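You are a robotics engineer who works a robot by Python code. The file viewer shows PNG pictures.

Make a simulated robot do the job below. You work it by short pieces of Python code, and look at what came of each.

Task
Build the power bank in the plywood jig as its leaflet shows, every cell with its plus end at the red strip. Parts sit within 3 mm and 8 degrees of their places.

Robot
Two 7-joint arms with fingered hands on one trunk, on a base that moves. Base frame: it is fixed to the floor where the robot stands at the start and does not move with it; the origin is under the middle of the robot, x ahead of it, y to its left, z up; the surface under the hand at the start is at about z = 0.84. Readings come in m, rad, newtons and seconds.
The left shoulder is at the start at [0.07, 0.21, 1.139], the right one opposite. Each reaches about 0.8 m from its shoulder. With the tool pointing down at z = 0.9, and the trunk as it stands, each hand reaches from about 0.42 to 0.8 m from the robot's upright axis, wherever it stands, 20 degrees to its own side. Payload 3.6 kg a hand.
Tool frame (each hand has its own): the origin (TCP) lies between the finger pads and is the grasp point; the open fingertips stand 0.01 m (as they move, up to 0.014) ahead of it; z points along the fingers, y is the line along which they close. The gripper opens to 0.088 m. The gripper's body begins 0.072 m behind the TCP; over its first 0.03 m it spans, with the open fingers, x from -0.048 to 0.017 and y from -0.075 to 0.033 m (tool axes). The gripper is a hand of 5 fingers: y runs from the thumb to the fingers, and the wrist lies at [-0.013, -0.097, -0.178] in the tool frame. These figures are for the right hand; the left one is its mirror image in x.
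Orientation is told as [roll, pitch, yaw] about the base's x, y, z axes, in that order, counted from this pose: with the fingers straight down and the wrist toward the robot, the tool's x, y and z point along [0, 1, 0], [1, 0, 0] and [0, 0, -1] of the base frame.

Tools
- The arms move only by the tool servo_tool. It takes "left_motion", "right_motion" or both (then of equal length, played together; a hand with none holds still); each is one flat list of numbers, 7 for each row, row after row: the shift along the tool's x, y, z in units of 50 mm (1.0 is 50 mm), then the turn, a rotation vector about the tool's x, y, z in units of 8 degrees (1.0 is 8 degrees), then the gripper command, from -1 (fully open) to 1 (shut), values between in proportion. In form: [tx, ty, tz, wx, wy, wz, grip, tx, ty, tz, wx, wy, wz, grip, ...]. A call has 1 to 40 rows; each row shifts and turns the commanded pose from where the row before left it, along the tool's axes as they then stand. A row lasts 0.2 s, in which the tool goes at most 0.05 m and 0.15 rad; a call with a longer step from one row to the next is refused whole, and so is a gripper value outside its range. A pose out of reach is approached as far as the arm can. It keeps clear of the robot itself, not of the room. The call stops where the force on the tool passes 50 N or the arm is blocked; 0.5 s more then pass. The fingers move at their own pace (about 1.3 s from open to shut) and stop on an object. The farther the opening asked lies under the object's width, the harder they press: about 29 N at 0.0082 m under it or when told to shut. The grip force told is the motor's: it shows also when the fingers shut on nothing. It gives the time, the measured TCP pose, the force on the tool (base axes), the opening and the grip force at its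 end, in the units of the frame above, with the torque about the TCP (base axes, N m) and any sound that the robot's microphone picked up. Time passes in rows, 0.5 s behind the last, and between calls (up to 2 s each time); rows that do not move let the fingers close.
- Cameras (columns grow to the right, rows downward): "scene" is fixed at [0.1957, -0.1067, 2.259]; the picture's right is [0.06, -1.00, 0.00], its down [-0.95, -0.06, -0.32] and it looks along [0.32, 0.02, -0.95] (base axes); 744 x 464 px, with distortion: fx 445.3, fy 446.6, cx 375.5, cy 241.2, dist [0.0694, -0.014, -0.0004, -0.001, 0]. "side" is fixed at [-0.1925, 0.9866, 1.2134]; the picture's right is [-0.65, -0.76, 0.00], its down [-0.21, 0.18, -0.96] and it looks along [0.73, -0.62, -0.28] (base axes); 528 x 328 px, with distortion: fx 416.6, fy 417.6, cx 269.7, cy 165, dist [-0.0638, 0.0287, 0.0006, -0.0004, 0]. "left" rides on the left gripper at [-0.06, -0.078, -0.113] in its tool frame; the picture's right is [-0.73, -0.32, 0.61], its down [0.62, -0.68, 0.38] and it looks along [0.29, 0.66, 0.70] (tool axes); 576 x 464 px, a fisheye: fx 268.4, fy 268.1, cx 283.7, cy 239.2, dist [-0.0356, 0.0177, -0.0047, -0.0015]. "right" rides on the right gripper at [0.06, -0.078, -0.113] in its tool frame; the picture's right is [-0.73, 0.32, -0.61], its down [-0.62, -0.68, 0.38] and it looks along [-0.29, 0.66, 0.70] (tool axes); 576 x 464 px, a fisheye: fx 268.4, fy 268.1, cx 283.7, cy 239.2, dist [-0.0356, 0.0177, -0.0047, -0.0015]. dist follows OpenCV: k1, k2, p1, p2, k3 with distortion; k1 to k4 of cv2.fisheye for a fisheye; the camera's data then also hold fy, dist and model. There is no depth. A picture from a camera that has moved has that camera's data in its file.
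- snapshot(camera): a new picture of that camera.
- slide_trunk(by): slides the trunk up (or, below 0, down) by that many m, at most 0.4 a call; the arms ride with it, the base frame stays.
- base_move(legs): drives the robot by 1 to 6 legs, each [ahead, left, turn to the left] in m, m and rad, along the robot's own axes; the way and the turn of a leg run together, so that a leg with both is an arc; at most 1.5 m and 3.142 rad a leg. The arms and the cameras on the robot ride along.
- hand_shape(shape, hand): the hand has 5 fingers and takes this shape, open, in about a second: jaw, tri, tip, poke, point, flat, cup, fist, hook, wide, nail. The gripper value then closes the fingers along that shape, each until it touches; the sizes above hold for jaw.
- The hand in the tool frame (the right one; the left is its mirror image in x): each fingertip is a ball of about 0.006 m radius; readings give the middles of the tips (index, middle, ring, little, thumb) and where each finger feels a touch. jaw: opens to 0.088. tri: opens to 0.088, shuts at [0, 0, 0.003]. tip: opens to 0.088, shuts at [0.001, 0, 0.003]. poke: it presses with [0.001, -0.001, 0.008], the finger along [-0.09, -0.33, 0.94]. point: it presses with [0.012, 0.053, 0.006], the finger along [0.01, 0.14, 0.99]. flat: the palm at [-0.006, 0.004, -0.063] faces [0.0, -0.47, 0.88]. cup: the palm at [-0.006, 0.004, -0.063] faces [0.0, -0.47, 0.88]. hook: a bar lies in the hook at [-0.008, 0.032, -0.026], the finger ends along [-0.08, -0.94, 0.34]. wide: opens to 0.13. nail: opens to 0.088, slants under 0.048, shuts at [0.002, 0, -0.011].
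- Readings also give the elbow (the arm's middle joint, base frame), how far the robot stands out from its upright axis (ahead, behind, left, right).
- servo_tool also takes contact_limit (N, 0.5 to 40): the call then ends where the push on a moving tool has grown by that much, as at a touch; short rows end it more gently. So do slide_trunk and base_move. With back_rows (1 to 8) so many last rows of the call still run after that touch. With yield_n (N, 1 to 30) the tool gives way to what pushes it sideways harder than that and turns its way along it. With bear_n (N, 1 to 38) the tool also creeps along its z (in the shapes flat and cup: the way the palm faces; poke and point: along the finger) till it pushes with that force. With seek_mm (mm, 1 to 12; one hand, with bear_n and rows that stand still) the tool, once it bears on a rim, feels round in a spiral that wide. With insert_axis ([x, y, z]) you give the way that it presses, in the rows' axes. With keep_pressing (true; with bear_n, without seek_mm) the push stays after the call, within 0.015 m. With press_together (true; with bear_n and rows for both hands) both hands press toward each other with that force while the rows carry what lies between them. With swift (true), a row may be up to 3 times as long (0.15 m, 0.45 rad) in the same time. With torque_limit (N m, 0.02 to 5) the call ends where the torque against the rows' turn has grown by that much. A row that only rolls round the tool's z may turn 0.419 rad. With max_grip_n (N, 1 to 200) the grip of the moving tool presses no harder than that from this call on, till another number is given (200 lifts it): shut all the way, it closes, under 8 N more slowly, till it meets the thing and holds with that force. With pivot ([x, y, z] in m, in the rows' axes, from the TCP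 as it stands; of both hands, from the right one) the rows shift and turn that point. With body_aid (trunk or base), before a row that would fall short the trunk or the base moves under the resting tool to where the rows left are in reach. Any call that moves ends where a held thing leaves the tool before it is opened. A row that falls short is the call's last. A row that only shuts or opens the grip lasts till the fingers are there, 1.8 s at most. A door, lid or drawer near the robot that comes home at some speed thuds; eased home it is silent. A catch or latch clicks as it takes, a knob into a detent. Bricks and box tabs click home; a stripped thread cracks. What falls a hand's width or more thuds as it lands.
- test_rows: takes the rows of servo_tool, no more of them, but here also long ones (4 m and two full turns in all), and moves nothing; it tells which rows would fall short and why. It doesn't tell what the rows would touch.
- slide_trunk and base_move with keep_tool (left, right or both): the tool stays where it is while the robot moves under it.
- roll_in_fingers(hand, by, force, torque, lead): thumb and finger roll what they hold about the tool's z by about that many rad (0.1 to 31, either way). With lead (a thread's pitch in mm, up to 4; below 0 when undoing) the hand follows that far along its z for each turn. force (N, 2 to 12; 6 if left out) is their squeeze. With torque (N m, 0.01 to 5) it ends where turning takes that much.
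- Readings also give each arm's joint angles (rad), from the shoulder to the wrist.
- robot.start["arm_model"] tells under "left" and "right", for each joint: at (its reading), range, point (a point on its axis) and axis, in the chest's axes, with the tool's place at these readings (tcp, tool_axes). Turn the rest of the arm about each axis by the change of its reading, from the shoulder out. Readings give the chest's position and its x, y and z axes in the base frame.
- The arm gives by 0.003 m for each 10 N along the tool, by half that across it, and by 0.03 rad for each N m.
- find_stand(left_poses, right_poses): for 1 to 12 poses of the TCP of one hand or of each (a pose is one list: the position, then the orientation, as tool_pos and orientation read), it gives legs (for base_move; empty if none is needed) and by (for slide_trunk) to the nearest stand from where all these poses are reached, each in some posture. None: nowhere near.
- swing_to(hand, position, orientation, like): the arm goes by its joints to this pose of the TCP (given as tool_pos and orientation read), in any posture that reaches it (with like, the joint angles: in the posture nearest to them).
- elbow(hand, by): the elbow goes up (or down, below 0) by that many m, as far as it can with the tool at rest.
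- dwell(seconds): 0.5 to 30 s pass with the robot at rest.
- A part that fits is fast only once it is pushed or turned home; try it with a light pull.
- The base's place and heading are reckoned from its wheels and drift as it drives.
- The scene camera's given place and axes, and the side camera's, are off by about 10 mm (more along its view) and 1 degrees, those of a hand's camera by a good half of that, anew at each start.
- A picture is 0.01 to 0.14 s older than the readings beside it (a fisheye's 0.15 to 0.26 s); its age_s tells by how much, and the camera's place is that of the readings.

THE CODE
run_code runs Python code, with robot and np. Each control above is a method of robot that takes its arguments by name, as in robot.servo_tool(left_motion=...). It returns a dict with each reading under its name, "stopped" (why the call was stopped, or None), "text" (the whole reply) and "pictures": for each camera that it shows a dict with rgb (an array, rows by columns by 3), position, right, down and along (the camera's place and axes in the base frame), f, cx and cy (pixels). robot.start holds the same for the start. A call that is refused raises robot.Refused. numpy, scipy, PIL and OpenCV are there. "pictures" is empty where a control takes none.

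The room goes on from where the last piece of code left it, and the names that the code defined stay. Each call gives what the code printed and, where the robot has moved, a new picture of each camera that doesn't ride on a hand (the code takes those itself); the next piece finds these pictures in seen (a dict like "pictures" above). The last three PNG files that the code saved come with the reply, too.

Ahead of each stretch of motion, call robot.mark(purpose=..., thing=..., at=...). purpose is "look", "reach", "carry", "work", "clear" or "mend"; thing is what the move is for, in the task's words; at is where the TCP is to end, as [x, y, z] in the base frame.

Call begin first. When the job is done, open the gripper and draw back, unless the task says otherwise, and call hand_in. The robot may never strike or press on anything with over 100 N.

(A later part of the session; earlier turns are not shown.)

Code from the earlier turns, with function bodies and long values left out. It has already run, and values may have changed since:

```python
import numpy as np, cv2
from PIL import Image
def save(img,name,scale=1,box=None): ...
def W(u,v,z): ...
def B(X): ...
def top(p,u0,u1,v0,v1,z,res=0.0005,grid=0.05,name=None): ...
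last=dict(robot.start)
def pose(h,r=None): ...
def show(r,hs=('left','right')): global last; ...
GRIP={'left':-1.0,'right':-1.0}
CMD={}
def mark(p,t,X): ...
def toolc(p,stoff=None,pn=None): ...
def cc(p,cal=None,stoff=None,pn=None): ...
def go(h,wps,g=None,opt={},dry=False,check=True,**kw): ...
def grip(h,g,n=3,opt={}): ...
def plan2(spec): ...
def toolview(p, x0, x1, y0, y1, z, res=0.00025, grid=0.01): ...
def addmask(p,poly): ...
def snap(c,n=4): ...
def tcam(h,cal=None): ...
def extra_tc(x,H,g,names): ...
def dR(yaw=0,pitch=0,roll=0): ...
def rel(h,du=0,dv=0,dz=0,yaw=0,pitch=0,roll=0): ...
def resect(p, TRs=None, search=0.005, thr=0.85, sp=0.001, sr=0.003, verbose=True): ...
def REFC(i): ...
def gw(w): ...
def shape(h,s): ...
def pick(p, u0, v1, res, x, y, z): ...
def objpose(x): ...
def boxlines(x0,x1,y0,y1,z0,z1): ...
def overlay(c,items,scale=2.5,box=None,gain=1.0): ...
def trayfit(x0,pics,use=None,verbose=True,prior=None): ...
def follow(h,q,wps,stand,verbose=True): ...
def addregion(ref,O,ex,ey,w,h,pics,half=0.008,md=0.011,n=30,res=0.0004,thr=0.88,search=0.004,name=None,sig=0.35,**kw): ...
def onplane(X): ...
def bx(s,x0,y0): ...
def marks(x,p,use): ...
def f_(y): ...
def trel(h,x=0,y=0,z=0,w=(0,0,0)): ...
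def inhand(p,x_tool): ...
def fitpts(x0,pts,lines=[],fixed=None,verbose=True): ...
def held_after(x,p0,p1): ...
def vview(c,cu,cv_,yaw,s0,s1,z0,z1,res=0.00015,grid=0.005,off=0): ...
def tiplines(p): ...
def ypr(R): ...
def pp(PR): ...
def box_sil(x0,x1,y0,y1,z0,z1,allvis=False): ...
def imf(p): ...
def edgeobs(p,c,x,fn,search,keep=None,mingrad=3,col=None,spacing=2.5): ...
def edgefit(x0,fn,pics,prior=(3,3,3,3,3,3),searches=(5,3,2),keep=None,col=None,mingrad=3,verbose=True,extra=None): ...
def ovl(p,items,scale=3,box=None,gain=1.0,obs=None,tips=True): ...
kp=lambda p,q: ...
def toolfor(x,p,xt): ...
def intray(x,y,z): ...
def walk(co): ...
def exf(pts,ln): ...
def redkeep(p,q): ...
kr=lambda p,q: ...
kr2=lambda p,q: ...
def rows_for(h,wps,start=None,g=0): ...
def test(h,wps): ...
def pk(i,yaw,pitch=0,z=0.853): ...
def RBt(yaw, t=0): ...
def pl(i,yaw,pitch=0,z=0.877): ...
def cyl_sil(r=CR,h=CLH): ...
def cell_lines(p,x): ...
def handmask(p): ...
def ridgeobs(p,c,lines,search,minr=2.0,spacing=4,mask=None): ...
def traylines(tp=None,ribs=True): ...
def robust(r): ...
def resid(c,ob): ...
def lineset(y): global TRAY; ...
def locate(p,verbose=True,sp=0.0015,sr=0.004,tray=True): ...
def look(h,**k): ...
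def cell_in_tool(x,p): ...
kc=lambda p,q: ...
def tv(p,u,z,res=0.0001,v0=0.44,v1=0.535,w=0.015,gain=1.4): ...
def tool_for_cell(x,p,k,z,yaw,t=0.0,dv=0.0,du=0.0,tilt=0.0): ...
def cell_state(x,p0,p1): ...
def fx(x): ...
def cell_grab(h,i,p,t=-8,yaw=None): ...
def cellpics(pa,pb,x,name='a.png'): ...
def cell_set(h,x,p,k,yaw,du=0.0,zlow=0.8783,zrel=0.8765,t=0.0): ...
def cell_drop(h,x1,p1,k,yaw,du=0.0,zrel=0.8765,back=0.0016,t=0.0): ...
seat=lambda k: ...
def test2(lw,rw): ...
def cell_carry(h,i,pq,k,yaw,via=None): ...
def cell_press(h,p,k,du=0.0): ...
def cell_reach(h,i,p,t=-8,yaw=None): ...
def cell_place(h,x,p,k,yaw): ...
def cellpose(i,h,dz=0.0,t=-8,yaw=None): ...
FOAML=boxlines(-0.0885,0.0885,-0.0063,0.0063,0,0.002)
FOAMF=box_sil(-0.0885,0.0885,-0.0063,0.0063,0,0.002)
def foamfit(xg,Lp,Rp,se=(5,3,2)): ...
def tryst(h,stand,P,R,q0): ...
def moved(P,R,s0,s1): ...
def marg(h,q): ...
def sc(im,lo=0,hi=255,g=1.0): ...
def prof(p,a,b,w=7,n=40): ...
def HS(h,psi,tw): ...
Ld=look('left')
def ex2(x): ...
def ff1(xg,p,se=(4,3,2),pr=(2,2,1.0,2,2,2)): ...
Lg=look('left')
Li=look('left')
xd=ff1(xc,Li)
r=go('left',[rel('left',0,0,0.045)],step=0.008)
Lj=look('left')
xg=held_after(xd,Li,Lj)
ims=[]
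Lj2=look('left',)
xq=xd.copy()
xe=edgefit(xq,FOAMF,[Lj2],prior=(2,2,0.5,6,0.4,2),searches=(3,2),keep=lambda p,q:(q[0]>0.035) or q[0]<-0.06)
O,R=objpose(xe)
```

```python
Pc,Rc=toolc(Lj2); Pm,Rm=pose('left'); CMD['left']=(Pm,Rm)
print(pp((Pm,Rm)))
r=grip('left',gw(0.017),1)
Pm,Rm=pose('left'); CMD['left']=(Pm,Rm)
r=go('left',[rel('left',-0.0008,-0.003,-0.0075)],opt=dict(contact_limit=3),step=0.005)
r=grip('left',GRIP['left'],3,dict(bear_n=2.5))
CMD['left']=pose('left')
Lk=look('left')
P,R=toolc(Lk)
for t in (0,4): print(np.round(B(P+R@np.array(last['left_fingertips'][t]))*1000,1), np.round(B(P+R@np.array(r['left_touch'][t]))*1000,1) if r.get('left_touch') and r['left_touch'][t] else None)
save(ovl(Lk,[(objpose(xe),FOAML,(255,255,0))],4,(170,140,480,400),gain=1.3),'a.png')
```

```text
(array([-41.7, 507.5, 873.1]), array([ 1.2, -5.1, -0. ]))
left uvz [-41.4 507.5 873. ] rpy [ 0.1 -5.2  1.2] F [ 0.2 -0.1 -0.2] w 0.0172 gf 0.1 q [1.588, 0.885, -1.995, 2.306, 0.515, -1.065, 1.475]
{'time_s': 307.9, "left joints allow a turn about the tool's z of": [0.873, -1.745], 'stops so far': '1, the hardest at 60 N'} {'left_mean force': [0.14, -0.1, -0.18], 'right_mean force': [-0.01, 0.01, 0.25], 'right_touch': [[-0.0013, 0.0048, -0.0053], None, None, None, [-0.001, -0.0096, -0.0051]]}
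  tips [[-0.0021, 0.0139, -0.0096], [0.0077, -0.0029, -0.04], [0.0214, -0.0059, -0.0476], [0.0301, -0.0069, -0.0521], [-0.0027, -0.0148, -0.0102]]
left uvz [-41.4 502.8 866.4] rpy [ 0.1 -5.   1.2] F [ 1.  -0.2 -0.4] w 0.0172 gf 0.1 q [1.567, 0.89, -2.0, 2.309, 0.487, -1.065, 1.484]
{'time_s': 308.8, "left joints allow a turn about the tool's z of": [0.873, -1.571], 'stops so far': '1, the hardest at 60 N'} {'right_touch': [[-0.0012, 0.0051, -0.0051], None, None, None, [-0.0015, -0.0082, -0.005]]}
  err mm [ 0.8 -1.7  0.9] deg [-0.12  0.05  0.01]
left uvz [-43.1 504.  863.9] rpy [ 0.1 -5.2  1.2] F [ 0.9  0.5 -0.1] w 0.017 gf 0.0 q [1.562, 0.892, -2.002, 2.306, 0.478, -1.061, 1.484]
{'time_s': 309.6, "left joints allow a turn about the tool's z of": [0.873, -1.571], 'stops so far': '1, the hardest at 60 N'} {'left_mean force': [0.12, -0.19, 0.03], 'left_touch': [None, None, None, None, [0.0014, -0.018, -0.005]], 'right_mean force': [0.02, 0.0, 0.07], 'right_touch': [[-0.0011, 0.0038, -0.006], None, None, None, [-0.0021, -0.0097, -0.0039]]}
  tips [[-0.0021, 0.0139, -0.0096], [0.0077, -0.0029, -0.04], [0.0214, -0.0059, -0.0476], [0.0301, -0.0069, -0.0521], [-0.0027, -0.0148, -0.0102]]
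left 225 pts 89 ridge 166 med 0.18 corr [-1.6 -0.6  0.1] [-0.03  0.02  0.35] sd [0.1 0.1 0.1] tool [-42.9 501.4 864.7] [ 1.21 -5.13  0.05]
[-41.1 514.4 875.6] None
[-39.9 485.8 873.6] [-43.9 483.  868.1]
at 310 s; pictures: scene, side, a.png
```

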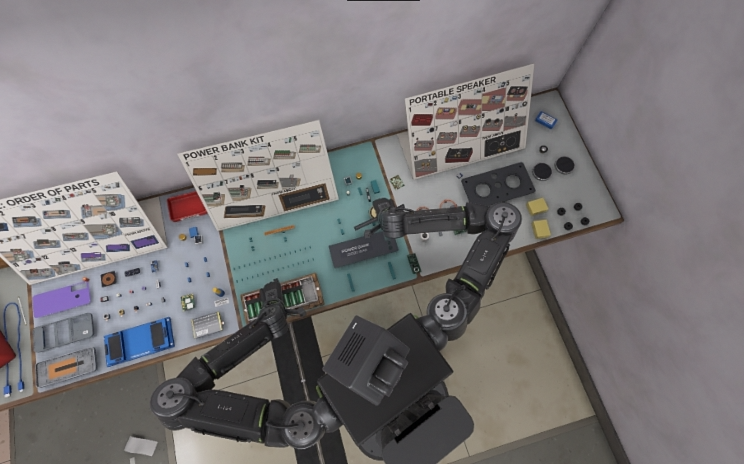

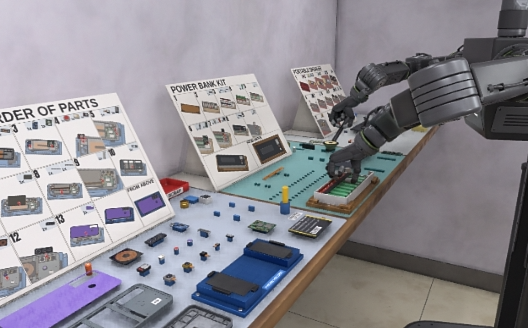

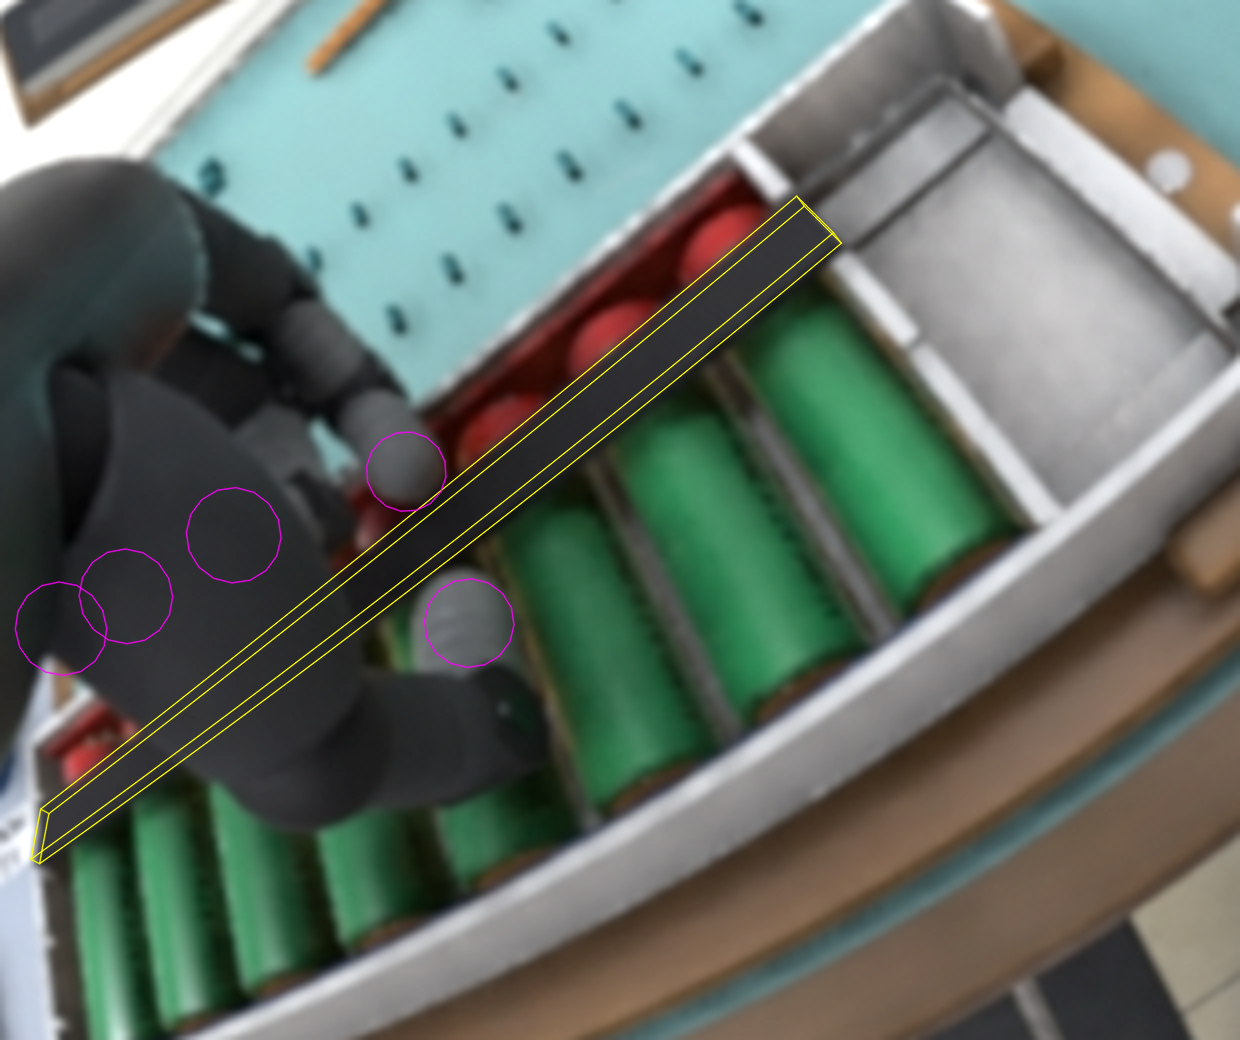

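```python
r=go('left',[rel('left',0,0,-0.0005,pitch=2.5)],nmin=2,hold=1,opt=dict(bear_n=3))
r=grip('left',1,3,dict(bear_n=3,max_grip_n=8))
CMD['left']=pose('left')
Ll=look('left')
P,R=toolc(Ll)
for t in (0,4): print(np.round(B(P+R@np.array(last['left_fingertips'][t]))*1000,1), np.round(B(P+R@np.array(r['left_touch'][t]))*1000,1) if r.get('left_touch') and r['left_touch'][t] else None)
xf=edgefit(xe,FOAMF,[Ll],prior=(2,2,0.7,8,0.5,2),searches=(4,3,2),keep=lambda p,q:(q[0]>0.04) or q[0]<-0.06)
save(ovl(Ll,[(objpose(xf),FOAML,(255,255,0))],4,(170,140,480,400),gain=1.3),'a.png')
```

```text
left uvz [-42.8 504.3 863.7] rpy [ 0.1 -2.8  1.1] F [-1.  -2.2  3.3] w 0.0177 gf 0.2 q [1.581, 0.874, -2.0, 2.285, 0.555, -1.058, 1.452]
{'time_s': 310.9, "left joints allow a turn about the tool's z of": [0.698, -1.92], 'stops so far': '1, the hardest at 60 N'} {'left_touch': [[-0.0007, 0.0241, -0.0076], None, None, None, None], 'right_touch': [[0.0004, 0.0049, -0.0051], None, None, None, [-0.0029, -0.0087, -0.0048]]}
  err mm [0.3 0.2 0.3] deg [ 0.09  0.01 -0.05]
left uvz [-41.6 505.  864.6] rpy [ 0.3 -2.6  1.2] F [-0.6  0.6  2.7] w 0.0106 gf 4.8 q [1.583, 0.874, -1.998, 2.283, 0.562, -1.059, 1.449]
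{'time_s': 312.3, "left joints allow a turn about the tool's z of": [0.698, -1.92], 'stops so far': '1, the hardest at 60 N'} {'left_mean force': [1.43, 0.77, 3.18], 'left_touch': [[-0.0017, 0.0072, -0.0069], None, None, None, [-0.0026, -0.0076, -0.0109]], 'right_mean force': [0.05, 0.21, 0.48], 'right_touch': [[-0.0011, 0.005, -0.0053], None, None, None, [-0.0012, -0.0083, -0.0051]]}
  tips [[-0.003, 0.0102, -0.0117], [0.0068, -0.0038, -0.0455], [0.0208, -0.0053, -0.0514], [0.0303, -0.0052, -0.0564], [-0.0016, -0.0123, -0.0132]]
left 226 pts 78 ridge 163 med 0.17 corr [-2.2 -1.3 -0.2] [-0.03 -0.02  0.23] sd [0.1 0.1 0.1] tool [-42.7 502.1 864.8] [ 1.17 -2.62  0.22]
[-39.8 511.9 876.9] [-41.1 509.  872. ]
[-40.7 489.3 877.4] [-39.9 494.1 875.3]
fit [-59.83 502.26 872.89 -19.64   0.62   1.69] sd [0.23 0.47 0.53 0.77 0.38 0.34] n [92] med 0.21
at 312 s; pictures: scene, side, a.png
```

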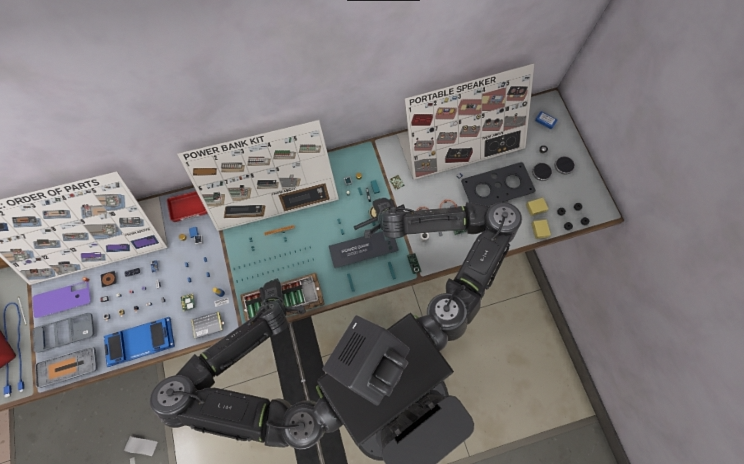

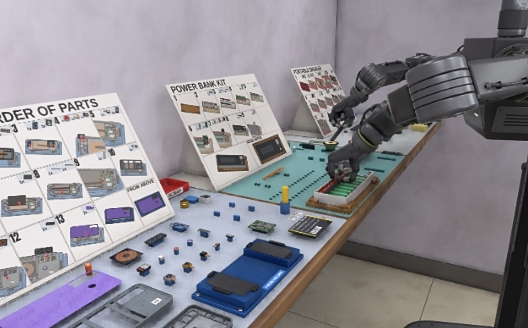

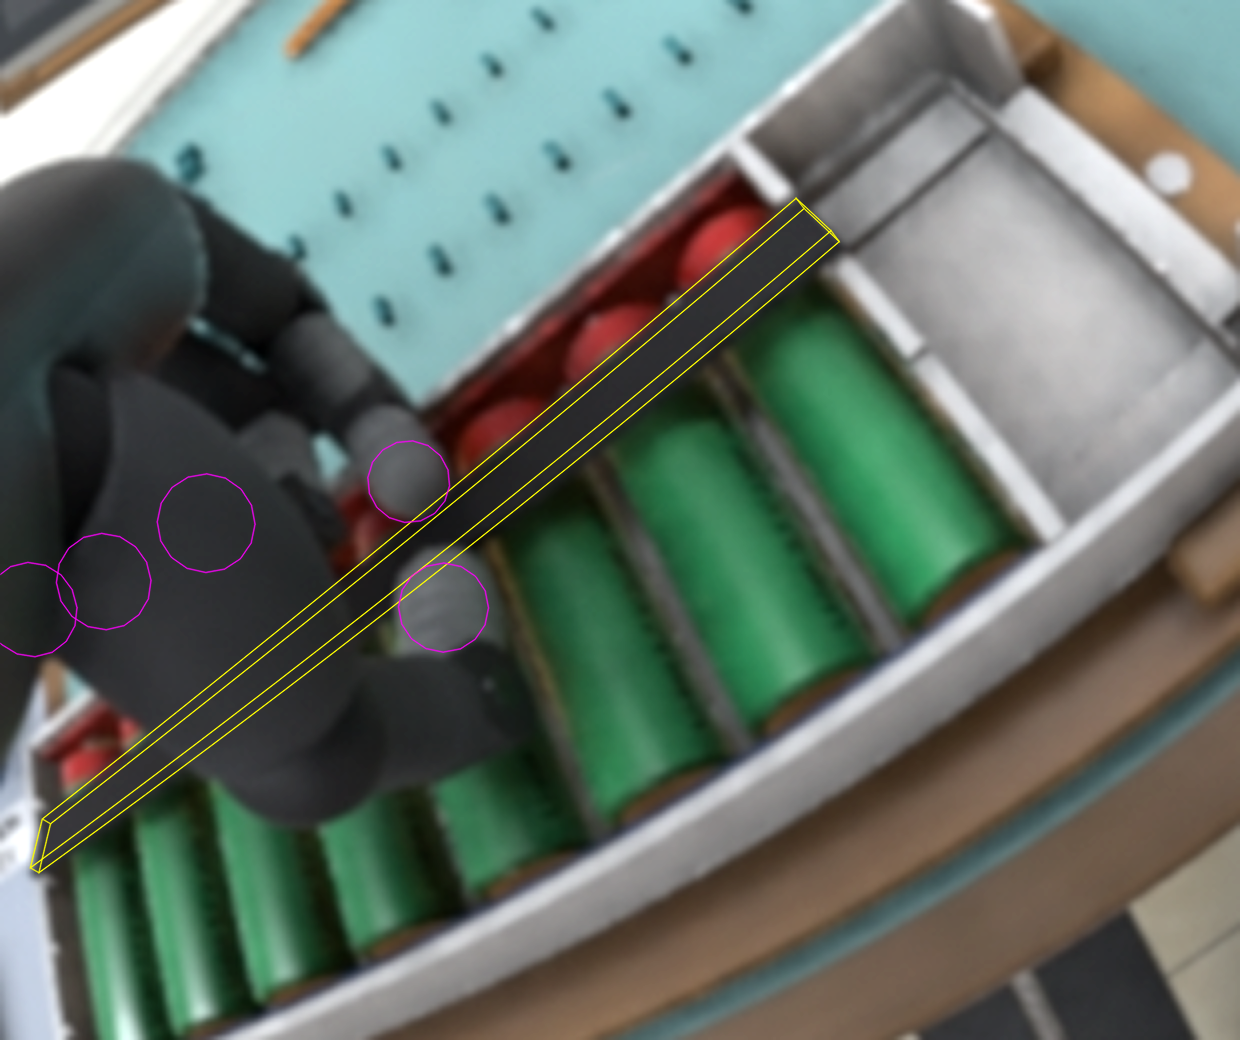

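```python
r=go('left',[rel('left',0,-0.008,0.0015)],step=0.002)
print(r['left_fingertips'])
Lm=look('left')
P,R=toolc(Lm)
for t in (0,4): print(np.round(B(P+R@np.array(last['left_fingertips'][t]))*1000,1), np.round(B(P+R@np.array(r['left_touch'][t]))*1000,1) if r.get('left_touch') and r['left_touch'][t] else None)
xg=held_after(xf,Ll,Lm)
save(ovl(Lm,[(objpose(xg),FOAML,(255,255,0))],4,(170,140,480,400),gain=1.3),'a.png')
save(sc(seen['side']['rgb'],0,230,0.8),'c.png',14,(305,165,375,210))
```

```text
left uvz [-42.7 496.7 865.8] rpy [ 0.2 -2.5  1.1] F [-0.2  0.2 -0.2] w 0.0057 gf 7.9 q [1.581, 0.892, -1.998, 2.314, 0.553, -1.073, 1.45]
{'time_s': 314.2, "left joints allow a turn about the tool's z of": [0.698, -1.745], 'stops so far': '1, the hardest at 60 N'} {'left_touch': [[-0.0031, 0.0, -0.0112], None, None, None, [-0.0028, -0.002, -0.0131]], 'right_touch': [[-0.0013, 0.005, -0.004], None, None, None, [-0.0011, -0.0085, -0.0046]]}
  err mm [-1.1 -0.3 -0.3] deg [-0.11 -0.12 -0.12]
[[-0.0043, 0.005, -0.0126], [0.0071, -0.0031, -0.047], [0.0213, -0.0041, -0.0533], [0.0308, -0.0045, -0.0583], [-0.0025, -0.0081, -0.0134]]
left 227 pts 78 ridge 160 med 0.19 corr [-0.9 -0.9 -0.3] [0.01 0.08 0.23] sd [0.1 0.1 0.2] tool [-42.9 494.  865.9] [ 1.18 -2.46  0.22]
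[-38.7 498.5 878.7] [-39.8 493.6 877.1]
[-40.2 485.4 878.9] [-40.  491.5 878.9]
at 314 s; pictures: scene, side, a.png, c.png
```

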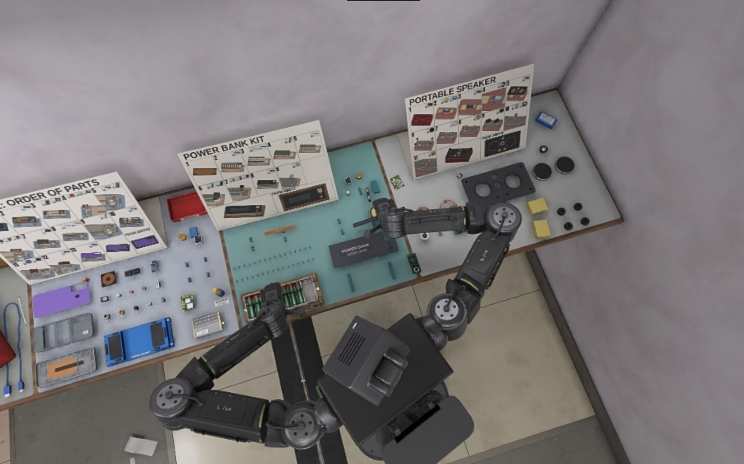

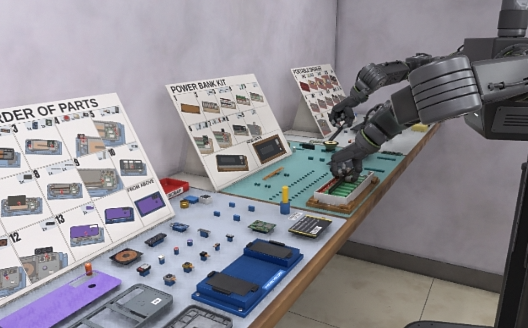

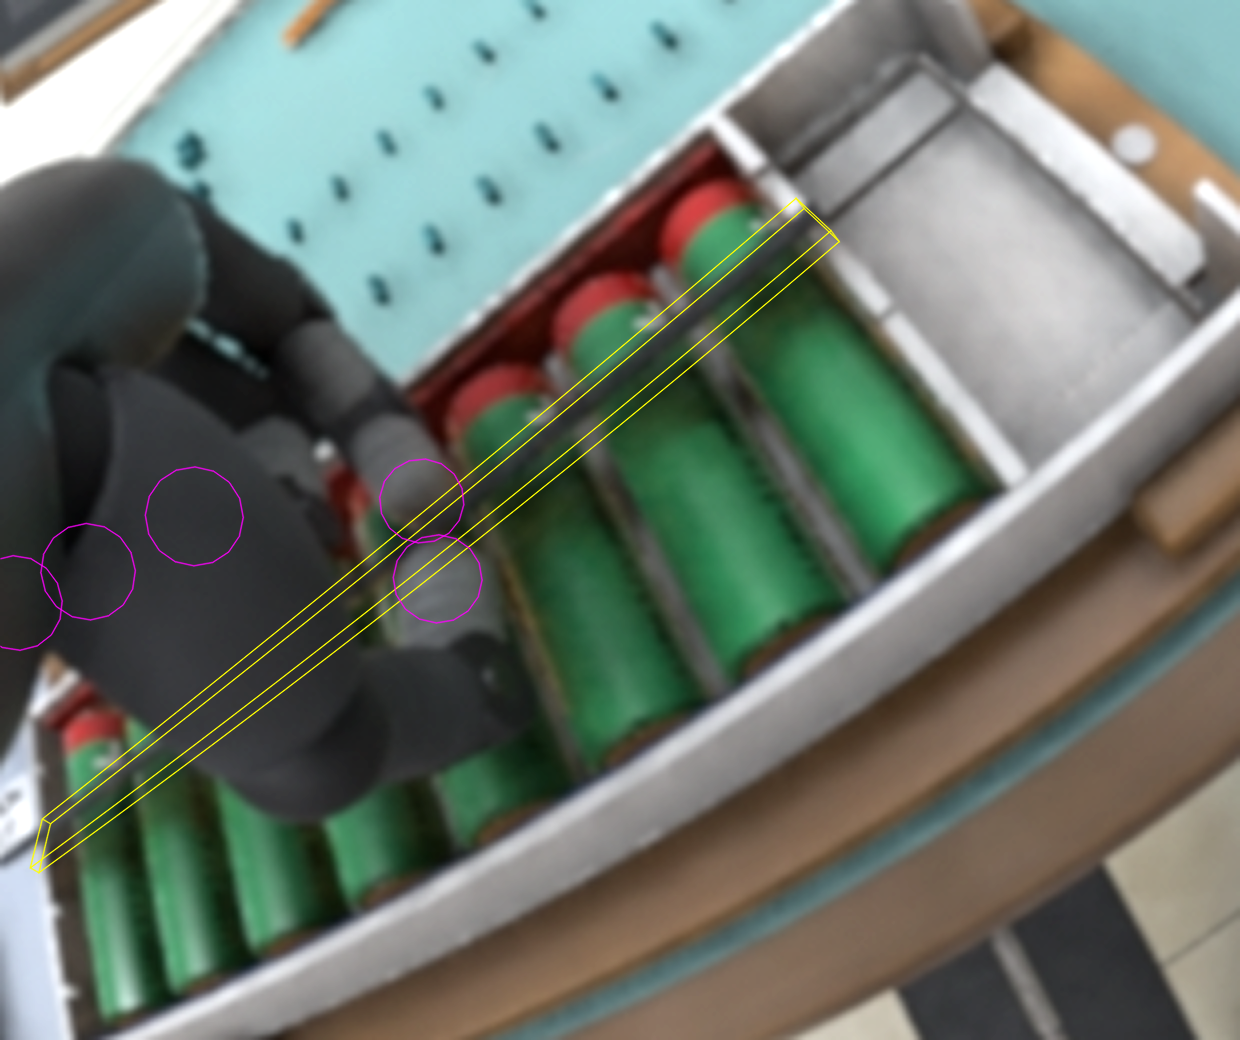

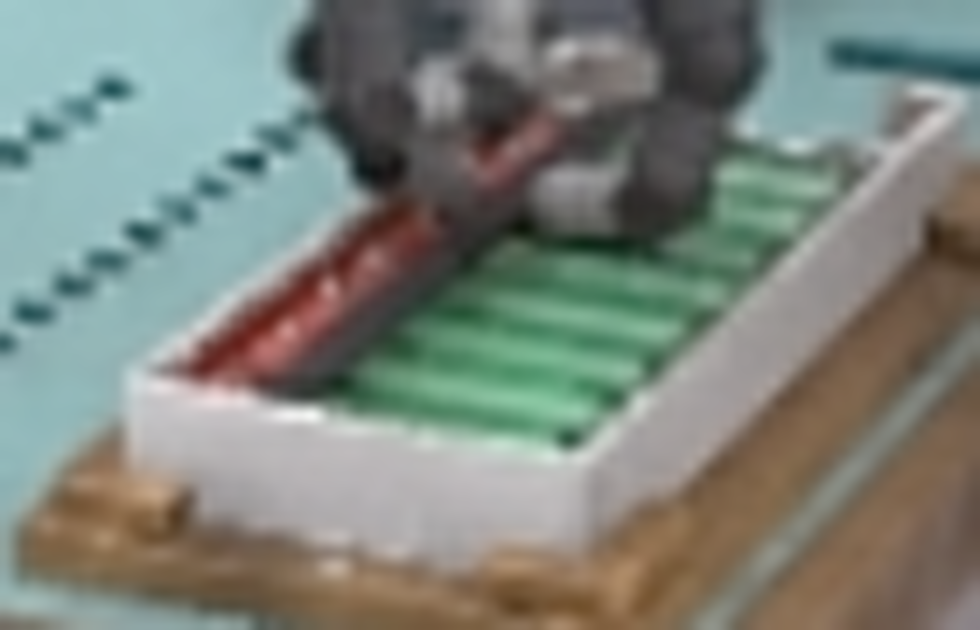

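```python
Lm2=look('left')
save(sc(Lm2['rgb'],0,150,0.7),'a.png',8,(255,170,400,300))
save(sc(Lm2['rgb'],0,150,0.7),'b.png',12,(165,300,255,390))
Sd=snap('side',n=10); Sc3=snap('scene',n=10)
save(sc(Sd['rgb'],0,200,0.7),'c.png',14,(305,160,385,210))
```

```text
left 228 pts 78 ridge 157 med 0.19 corr [-0.9 -0.9 -0.2] [0.01 0.09 0.23] sd [0.1 0.1 0.2] tool [-42.9 494.  865.9] [ 1.18 -2.46  0.22]
at 314 s; pictures: a.png, b.png, c.png
```

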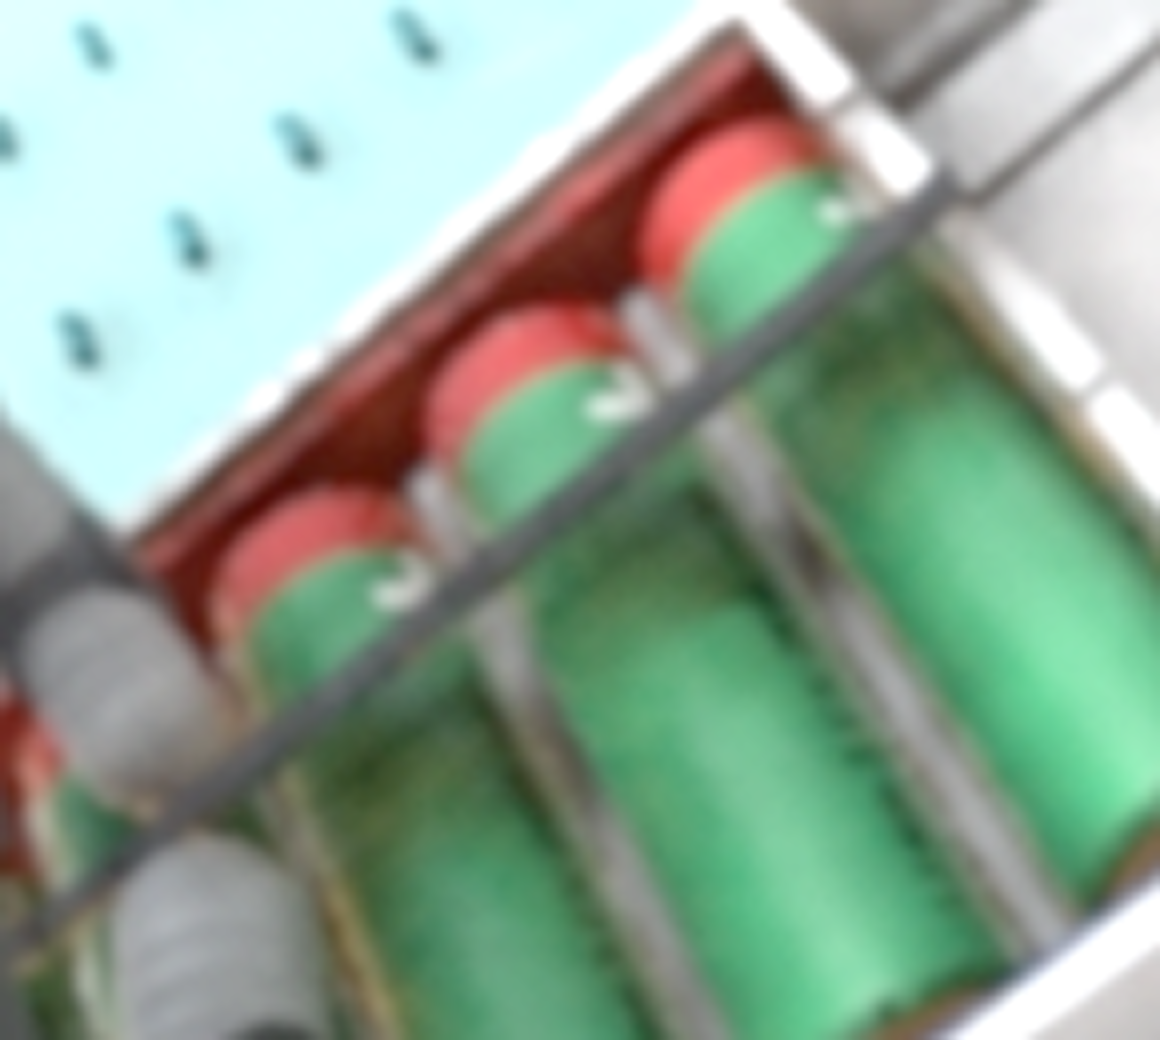

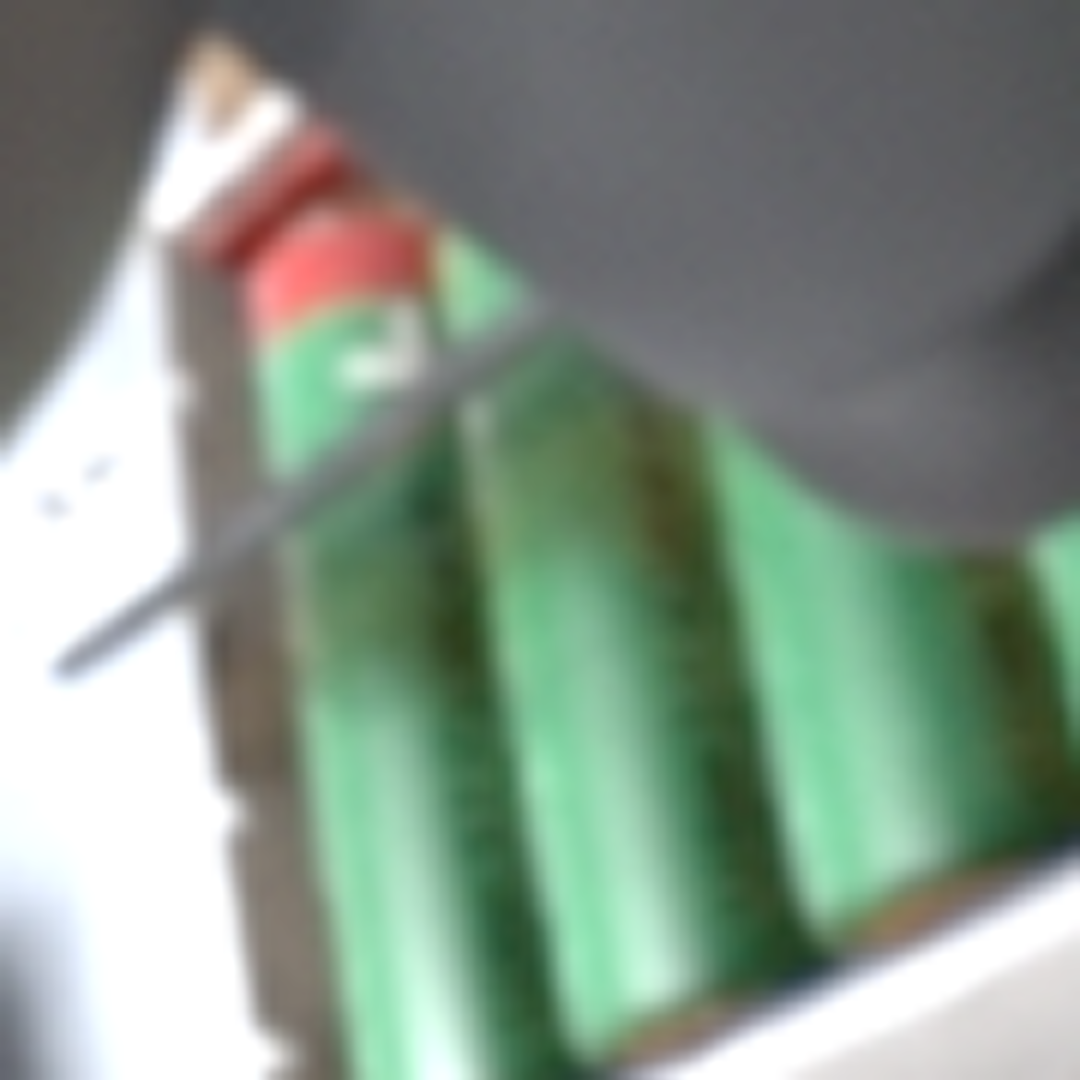

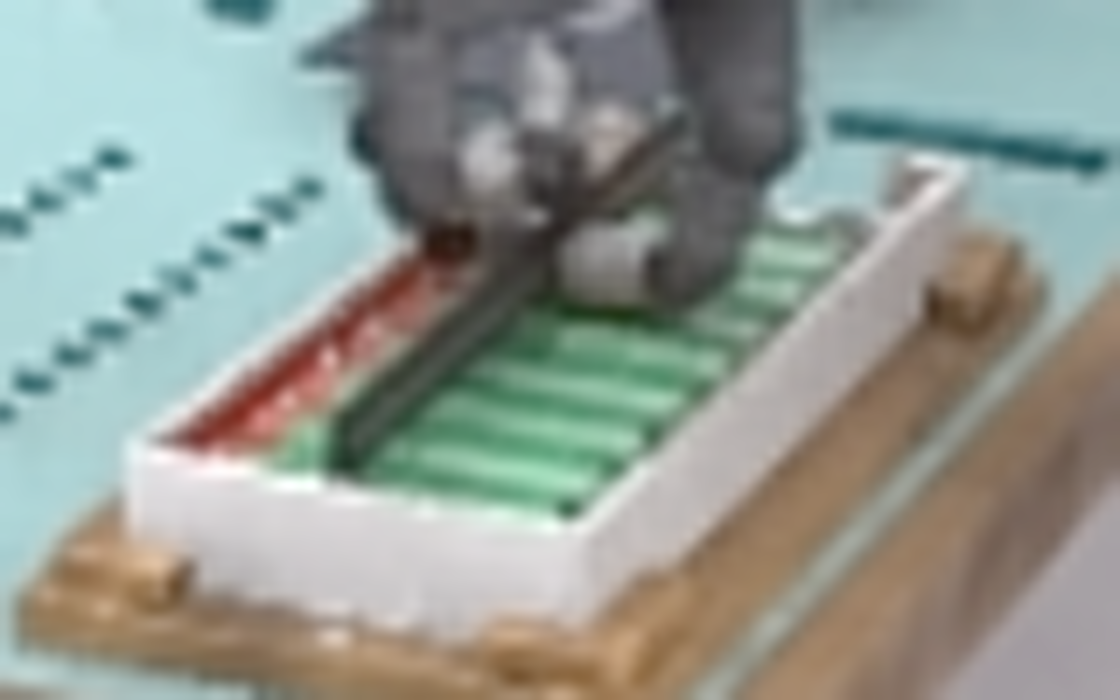

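```python
r=robot.dwell(seconds=0.5); show(r,('left',)); print(r['left_fingertips'])
Ln=look('left')
save(sc(Ln['rgb'],0,150,0.7),'a.png',5,(165,170,400,390))
print(Ln.get('age_s'))
```

```text
left uvz [-42.1 497.1 865.2] rpy [ 0.2 -2.5  1.1] F [ 0.4 -0.   0.6] w 0.0017 gf 7.6 q [1.58, 0.89, -1.998, 2.314, 0.55, -1.075, 1.454]
{'time_s': 314.7, 'stops so far': '1, the hardest at 60 N'} {'left_mean force': [-0.21, -0.33, -0.12], 'left_touch': [[-0.0039, -0.0007, -0.0126], None, None, None, [-0.003, -0.0025, -0.0124]], 'right_mean force': [0.01, -0.03, -0.23], 'right_touch': [[-0.0007, 0.0052, -0.0048], None, None, None, [-0.0004, -0.0085, -0.0052]]}
[[-0.0042, 0.0038, -0.0126], [0.0067, -0.0024, -0.0487], [0.0211, -0.0026, -0.055], [0.0312, -0.004, -0.0591], [-0.0019, -0.0074, -0.0129]]
left 231 pts 78 ridge 156 med 0.17 corr [-1.3 -1.4 -1. ] [-0.02 -0.03  0.26] sd [0.1 0.1 0.2] tool [-42.6 493.7 865.3] [ 1.21 -2.49  0.23]
0.2
at 315 s; pictures: scene, side, a.png
```

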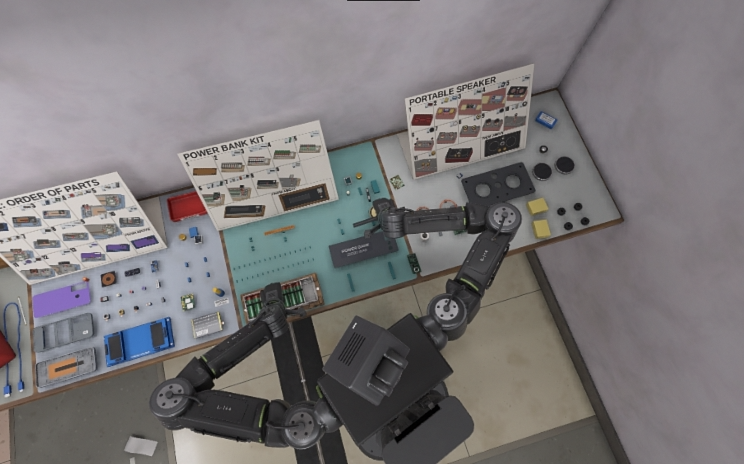

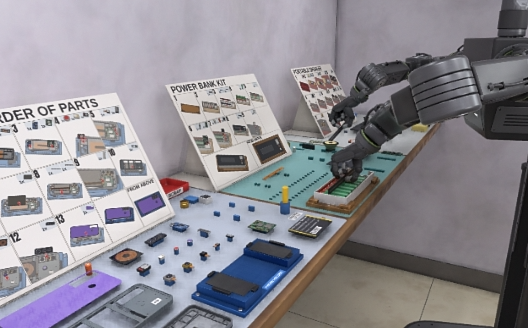

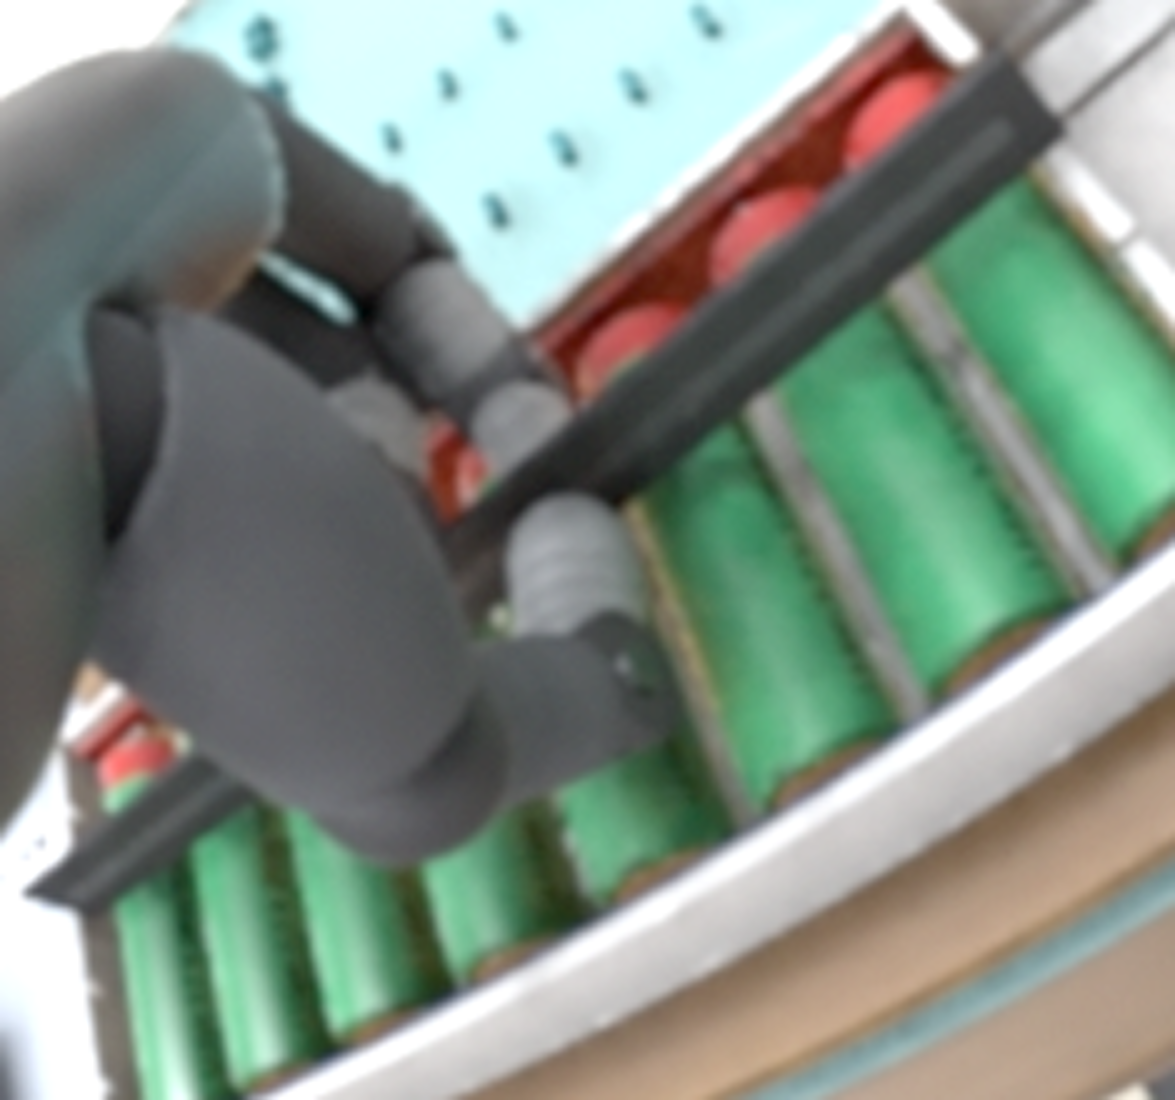

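```python
b=bx(5,165,170)
# new labelling: z of the strip = stripe face; y from lower (front) edge to upper edge
x0_=np.array([-0.060,0.492,0.879,90,0,2.0])
pts=[(Ln,b(1066,128),np.array([0.0885,-0.0063,0.002])),(Ln,b(1003,47),np.array([0.0885,0.0063,0.0])),(Ln,b(82,910),np.array([-0.0885,-0.0063,0.002])),(Ln,b(24,893),np.array([-0.0885,0.0063,0.002]))]
x1_=fitpts(x0_,pts,[])
Sd=snap('side',n=10)
P,R=toolc(Ln); tm=P+R@np.array([-0.003,-0.0017,-0.0126]); print(B(tm))
def ex3(x):
    O,Ro=objpose(x); return list(exf(pts,[])(x))+[((tm-O)@Ro[:,2]-0.001)/0.0006]
XA2=edgefit(x1_,FOAMF,[Ln],prior=(2,2,2,10,2,3),searches=(3,2),keep=lambda p,q:(q[0]>0.035) or q[0]<-0.06,extra=ex3)
def corners(x):
    O,R=objpose(x)
    for s in(-1,1): print('  end',s,[np.round(B(O+R@np.array([s*0.0885,t*0.0063,0.001]))*1000,1) for t in(-1,1)])
corners(XA2)
save(ovl(Ln,[(objpose(XA2),FOAML,(255,255,0))],5,(165,170,400,390),gain=1.6),'a.png')
save(overlay(cc(Sd),[(objpose(XA2),FOAML,(255,255,0))],14,(305,160,385,210),1.3),'b.png')
```

```text
[-58.6 494.3 880.4] [88.26 -0.32  0.93] sd [0.33 1.66 2.03 2.36 1.27 1.16] res px [-0.1  0.   0.1  0.   1.3  0.  -1.  -0. ]
[-0.03946445  0.49148635  0.87783014]
fit [-58.81 493.   881.15  83.26  -1.17   0.44] sd [0.12 0.4  0.46 1.07 0.32 0.29] n [96] med 0.31
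  end -1 [array([-147.1,  490.6,  873.2]), array([-147.4,  492.1,  885.7])]
  end 1 [array([ 29.8, 491.9, 876.8]), array([ 29.5, 493.4, 889.3])]
at 315 s; pictures: a.png, b.png
```

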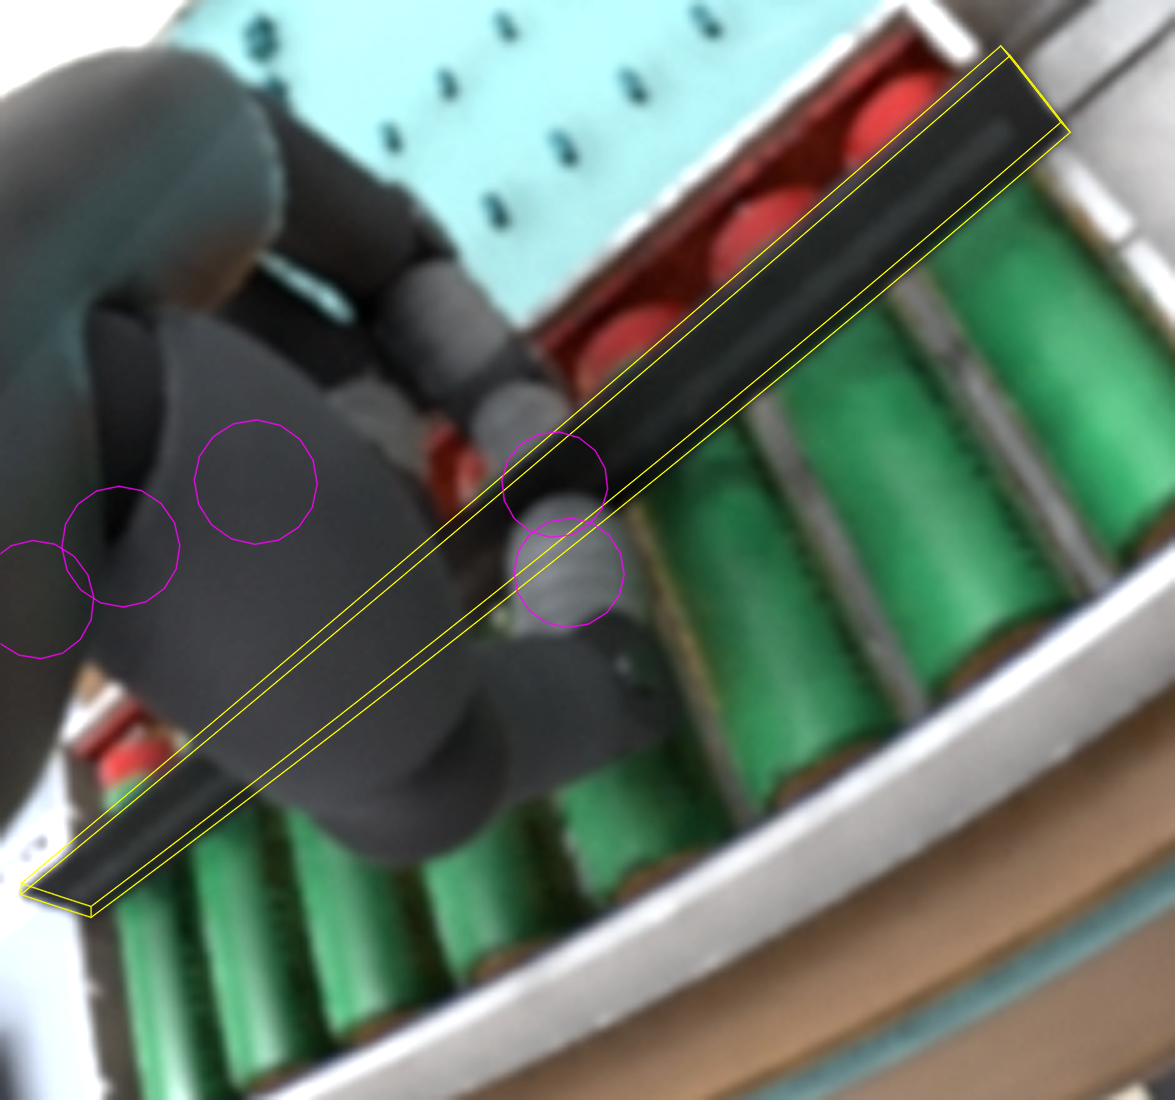

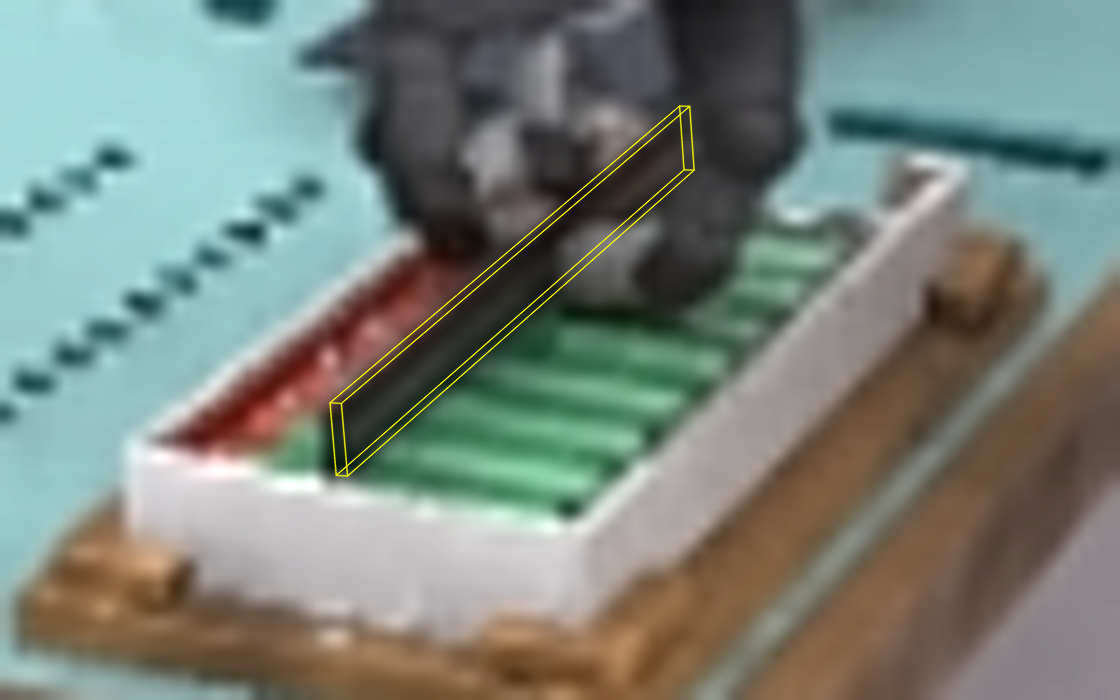

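```python
def about(h,X,du=0,dv=0,dz=0,yaw=0,pitch=0,roll=0):
    P,R=CMD[h]; D=dR(yaw,pitch,roll); return (X+D@(P-X)+W(du,dv,dz),D@R)
CMD['left']=pose('left'); P,R=CMD['left']; Xp=P+R@np.array([-0.003,-0.0017,-0.0126])
mark('carry','first foam strip',P+W(-0.001,-0.027,0.002))
r=go('left',[about('left',Xp,0,-0.006,0.003,pitch=3),about('left',Xp,-0.0005,-0.020,0.003,pitch=10),about('left',Xp,-0.0012,-0.0245,0.0008,pitch=13)],step=0.007,hold=1,blend=0.004)
print(r['left_fingertips'])
Lo=look('left'); Sd=snap('side',n=6)
xg=held_after(XA2,Ln,Lo); print(fx(xg))
P,R=toolc(Lo); tm=P+R@np.array([-0.003,-0.001,-0.0126])
def ex3(x):
    O,Ro=objpose(x); return [((tm-O)@Ro[:,2]-0.001)/0.0006]
XA3=edgefit(xg,FOAMF,[Lo],prior=(2,2,2,8,2,3),searches=(5,3,2),keep=lambda p,q:(q[0]>0.035) or q[0]<-0.06,extra=ex3); corners(XA3)
save(ovl(Lo,[(objpose(XA3),FOAML,(255,255,0))],5,(165,150,420,390),gain=1.6),'a.png')
save(overlay(cc(Sd),[(objpose(XA3),FOAML,(255,255,0))],14,(305,160,385,210),1.3),'b.png')
```

```text
left uvz [-43.  468.4 863.9] rpy [ 0.4 10.2  1.2] F [0.4 0.2 0.8] w 0.0004 gf 7.7 q [1.651, 0.874, -1.998, 2.29, 0.883, -1.103, 1.309]
{'time_s': 316.4, "left joints allow a turn about the tool's z of": [2.618, -2.094], 'stops so far': '1, the hardest at 60 N'} {'left_touch': [[-0.0027, 0.0001, -0.0119], None, None, None, [-0.0019, -0.0018, -0.0122]], 'right_touch': [[-0.0013, 0.0048, -0.0044], None, None, None, [-0.0017, -0.0085, -0.0049]]}
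  err mm [ 0.3 -1.4 -1.9] deg [ 0.28 -0.01  0.1 ]
[[-0.0046, 0.0029, -0.0115], [0.0067, -0.0024, -0.0487], [0.0211, -0.0026, -0.055], [0.0312, -0.004, -0.0591], [-0.0019, -0.0074, -0.0129]]
left 233 pts 36 ridge 117 med 0.21 corr [ 0.3 -0.9 -0.1] [ 0.08 -0.46  0.12] sd [0.1 0.1 0.2] tool [-43.6 466.9 865.6] [1.17 9.75 0.21]
[-59.9 469.6 881.2  71.   -1.3   0.7]
fit [-60.2  469.48 880.05  74.08  -0.84   0.51] sd [0.23 0.34 0.63 1.77 0.61 0.34] n [56] med 0.56
  end -1 [array([-148.6,  466. ,  873. ]), array([-148.8,  469.5,  885.1])]
  end 1 [array([ 28.4, 467.6, 875.6]), array([ 28.2, 471. , 887.7])]
at 316 s; pictures: scene, side, a.png, b.png
```

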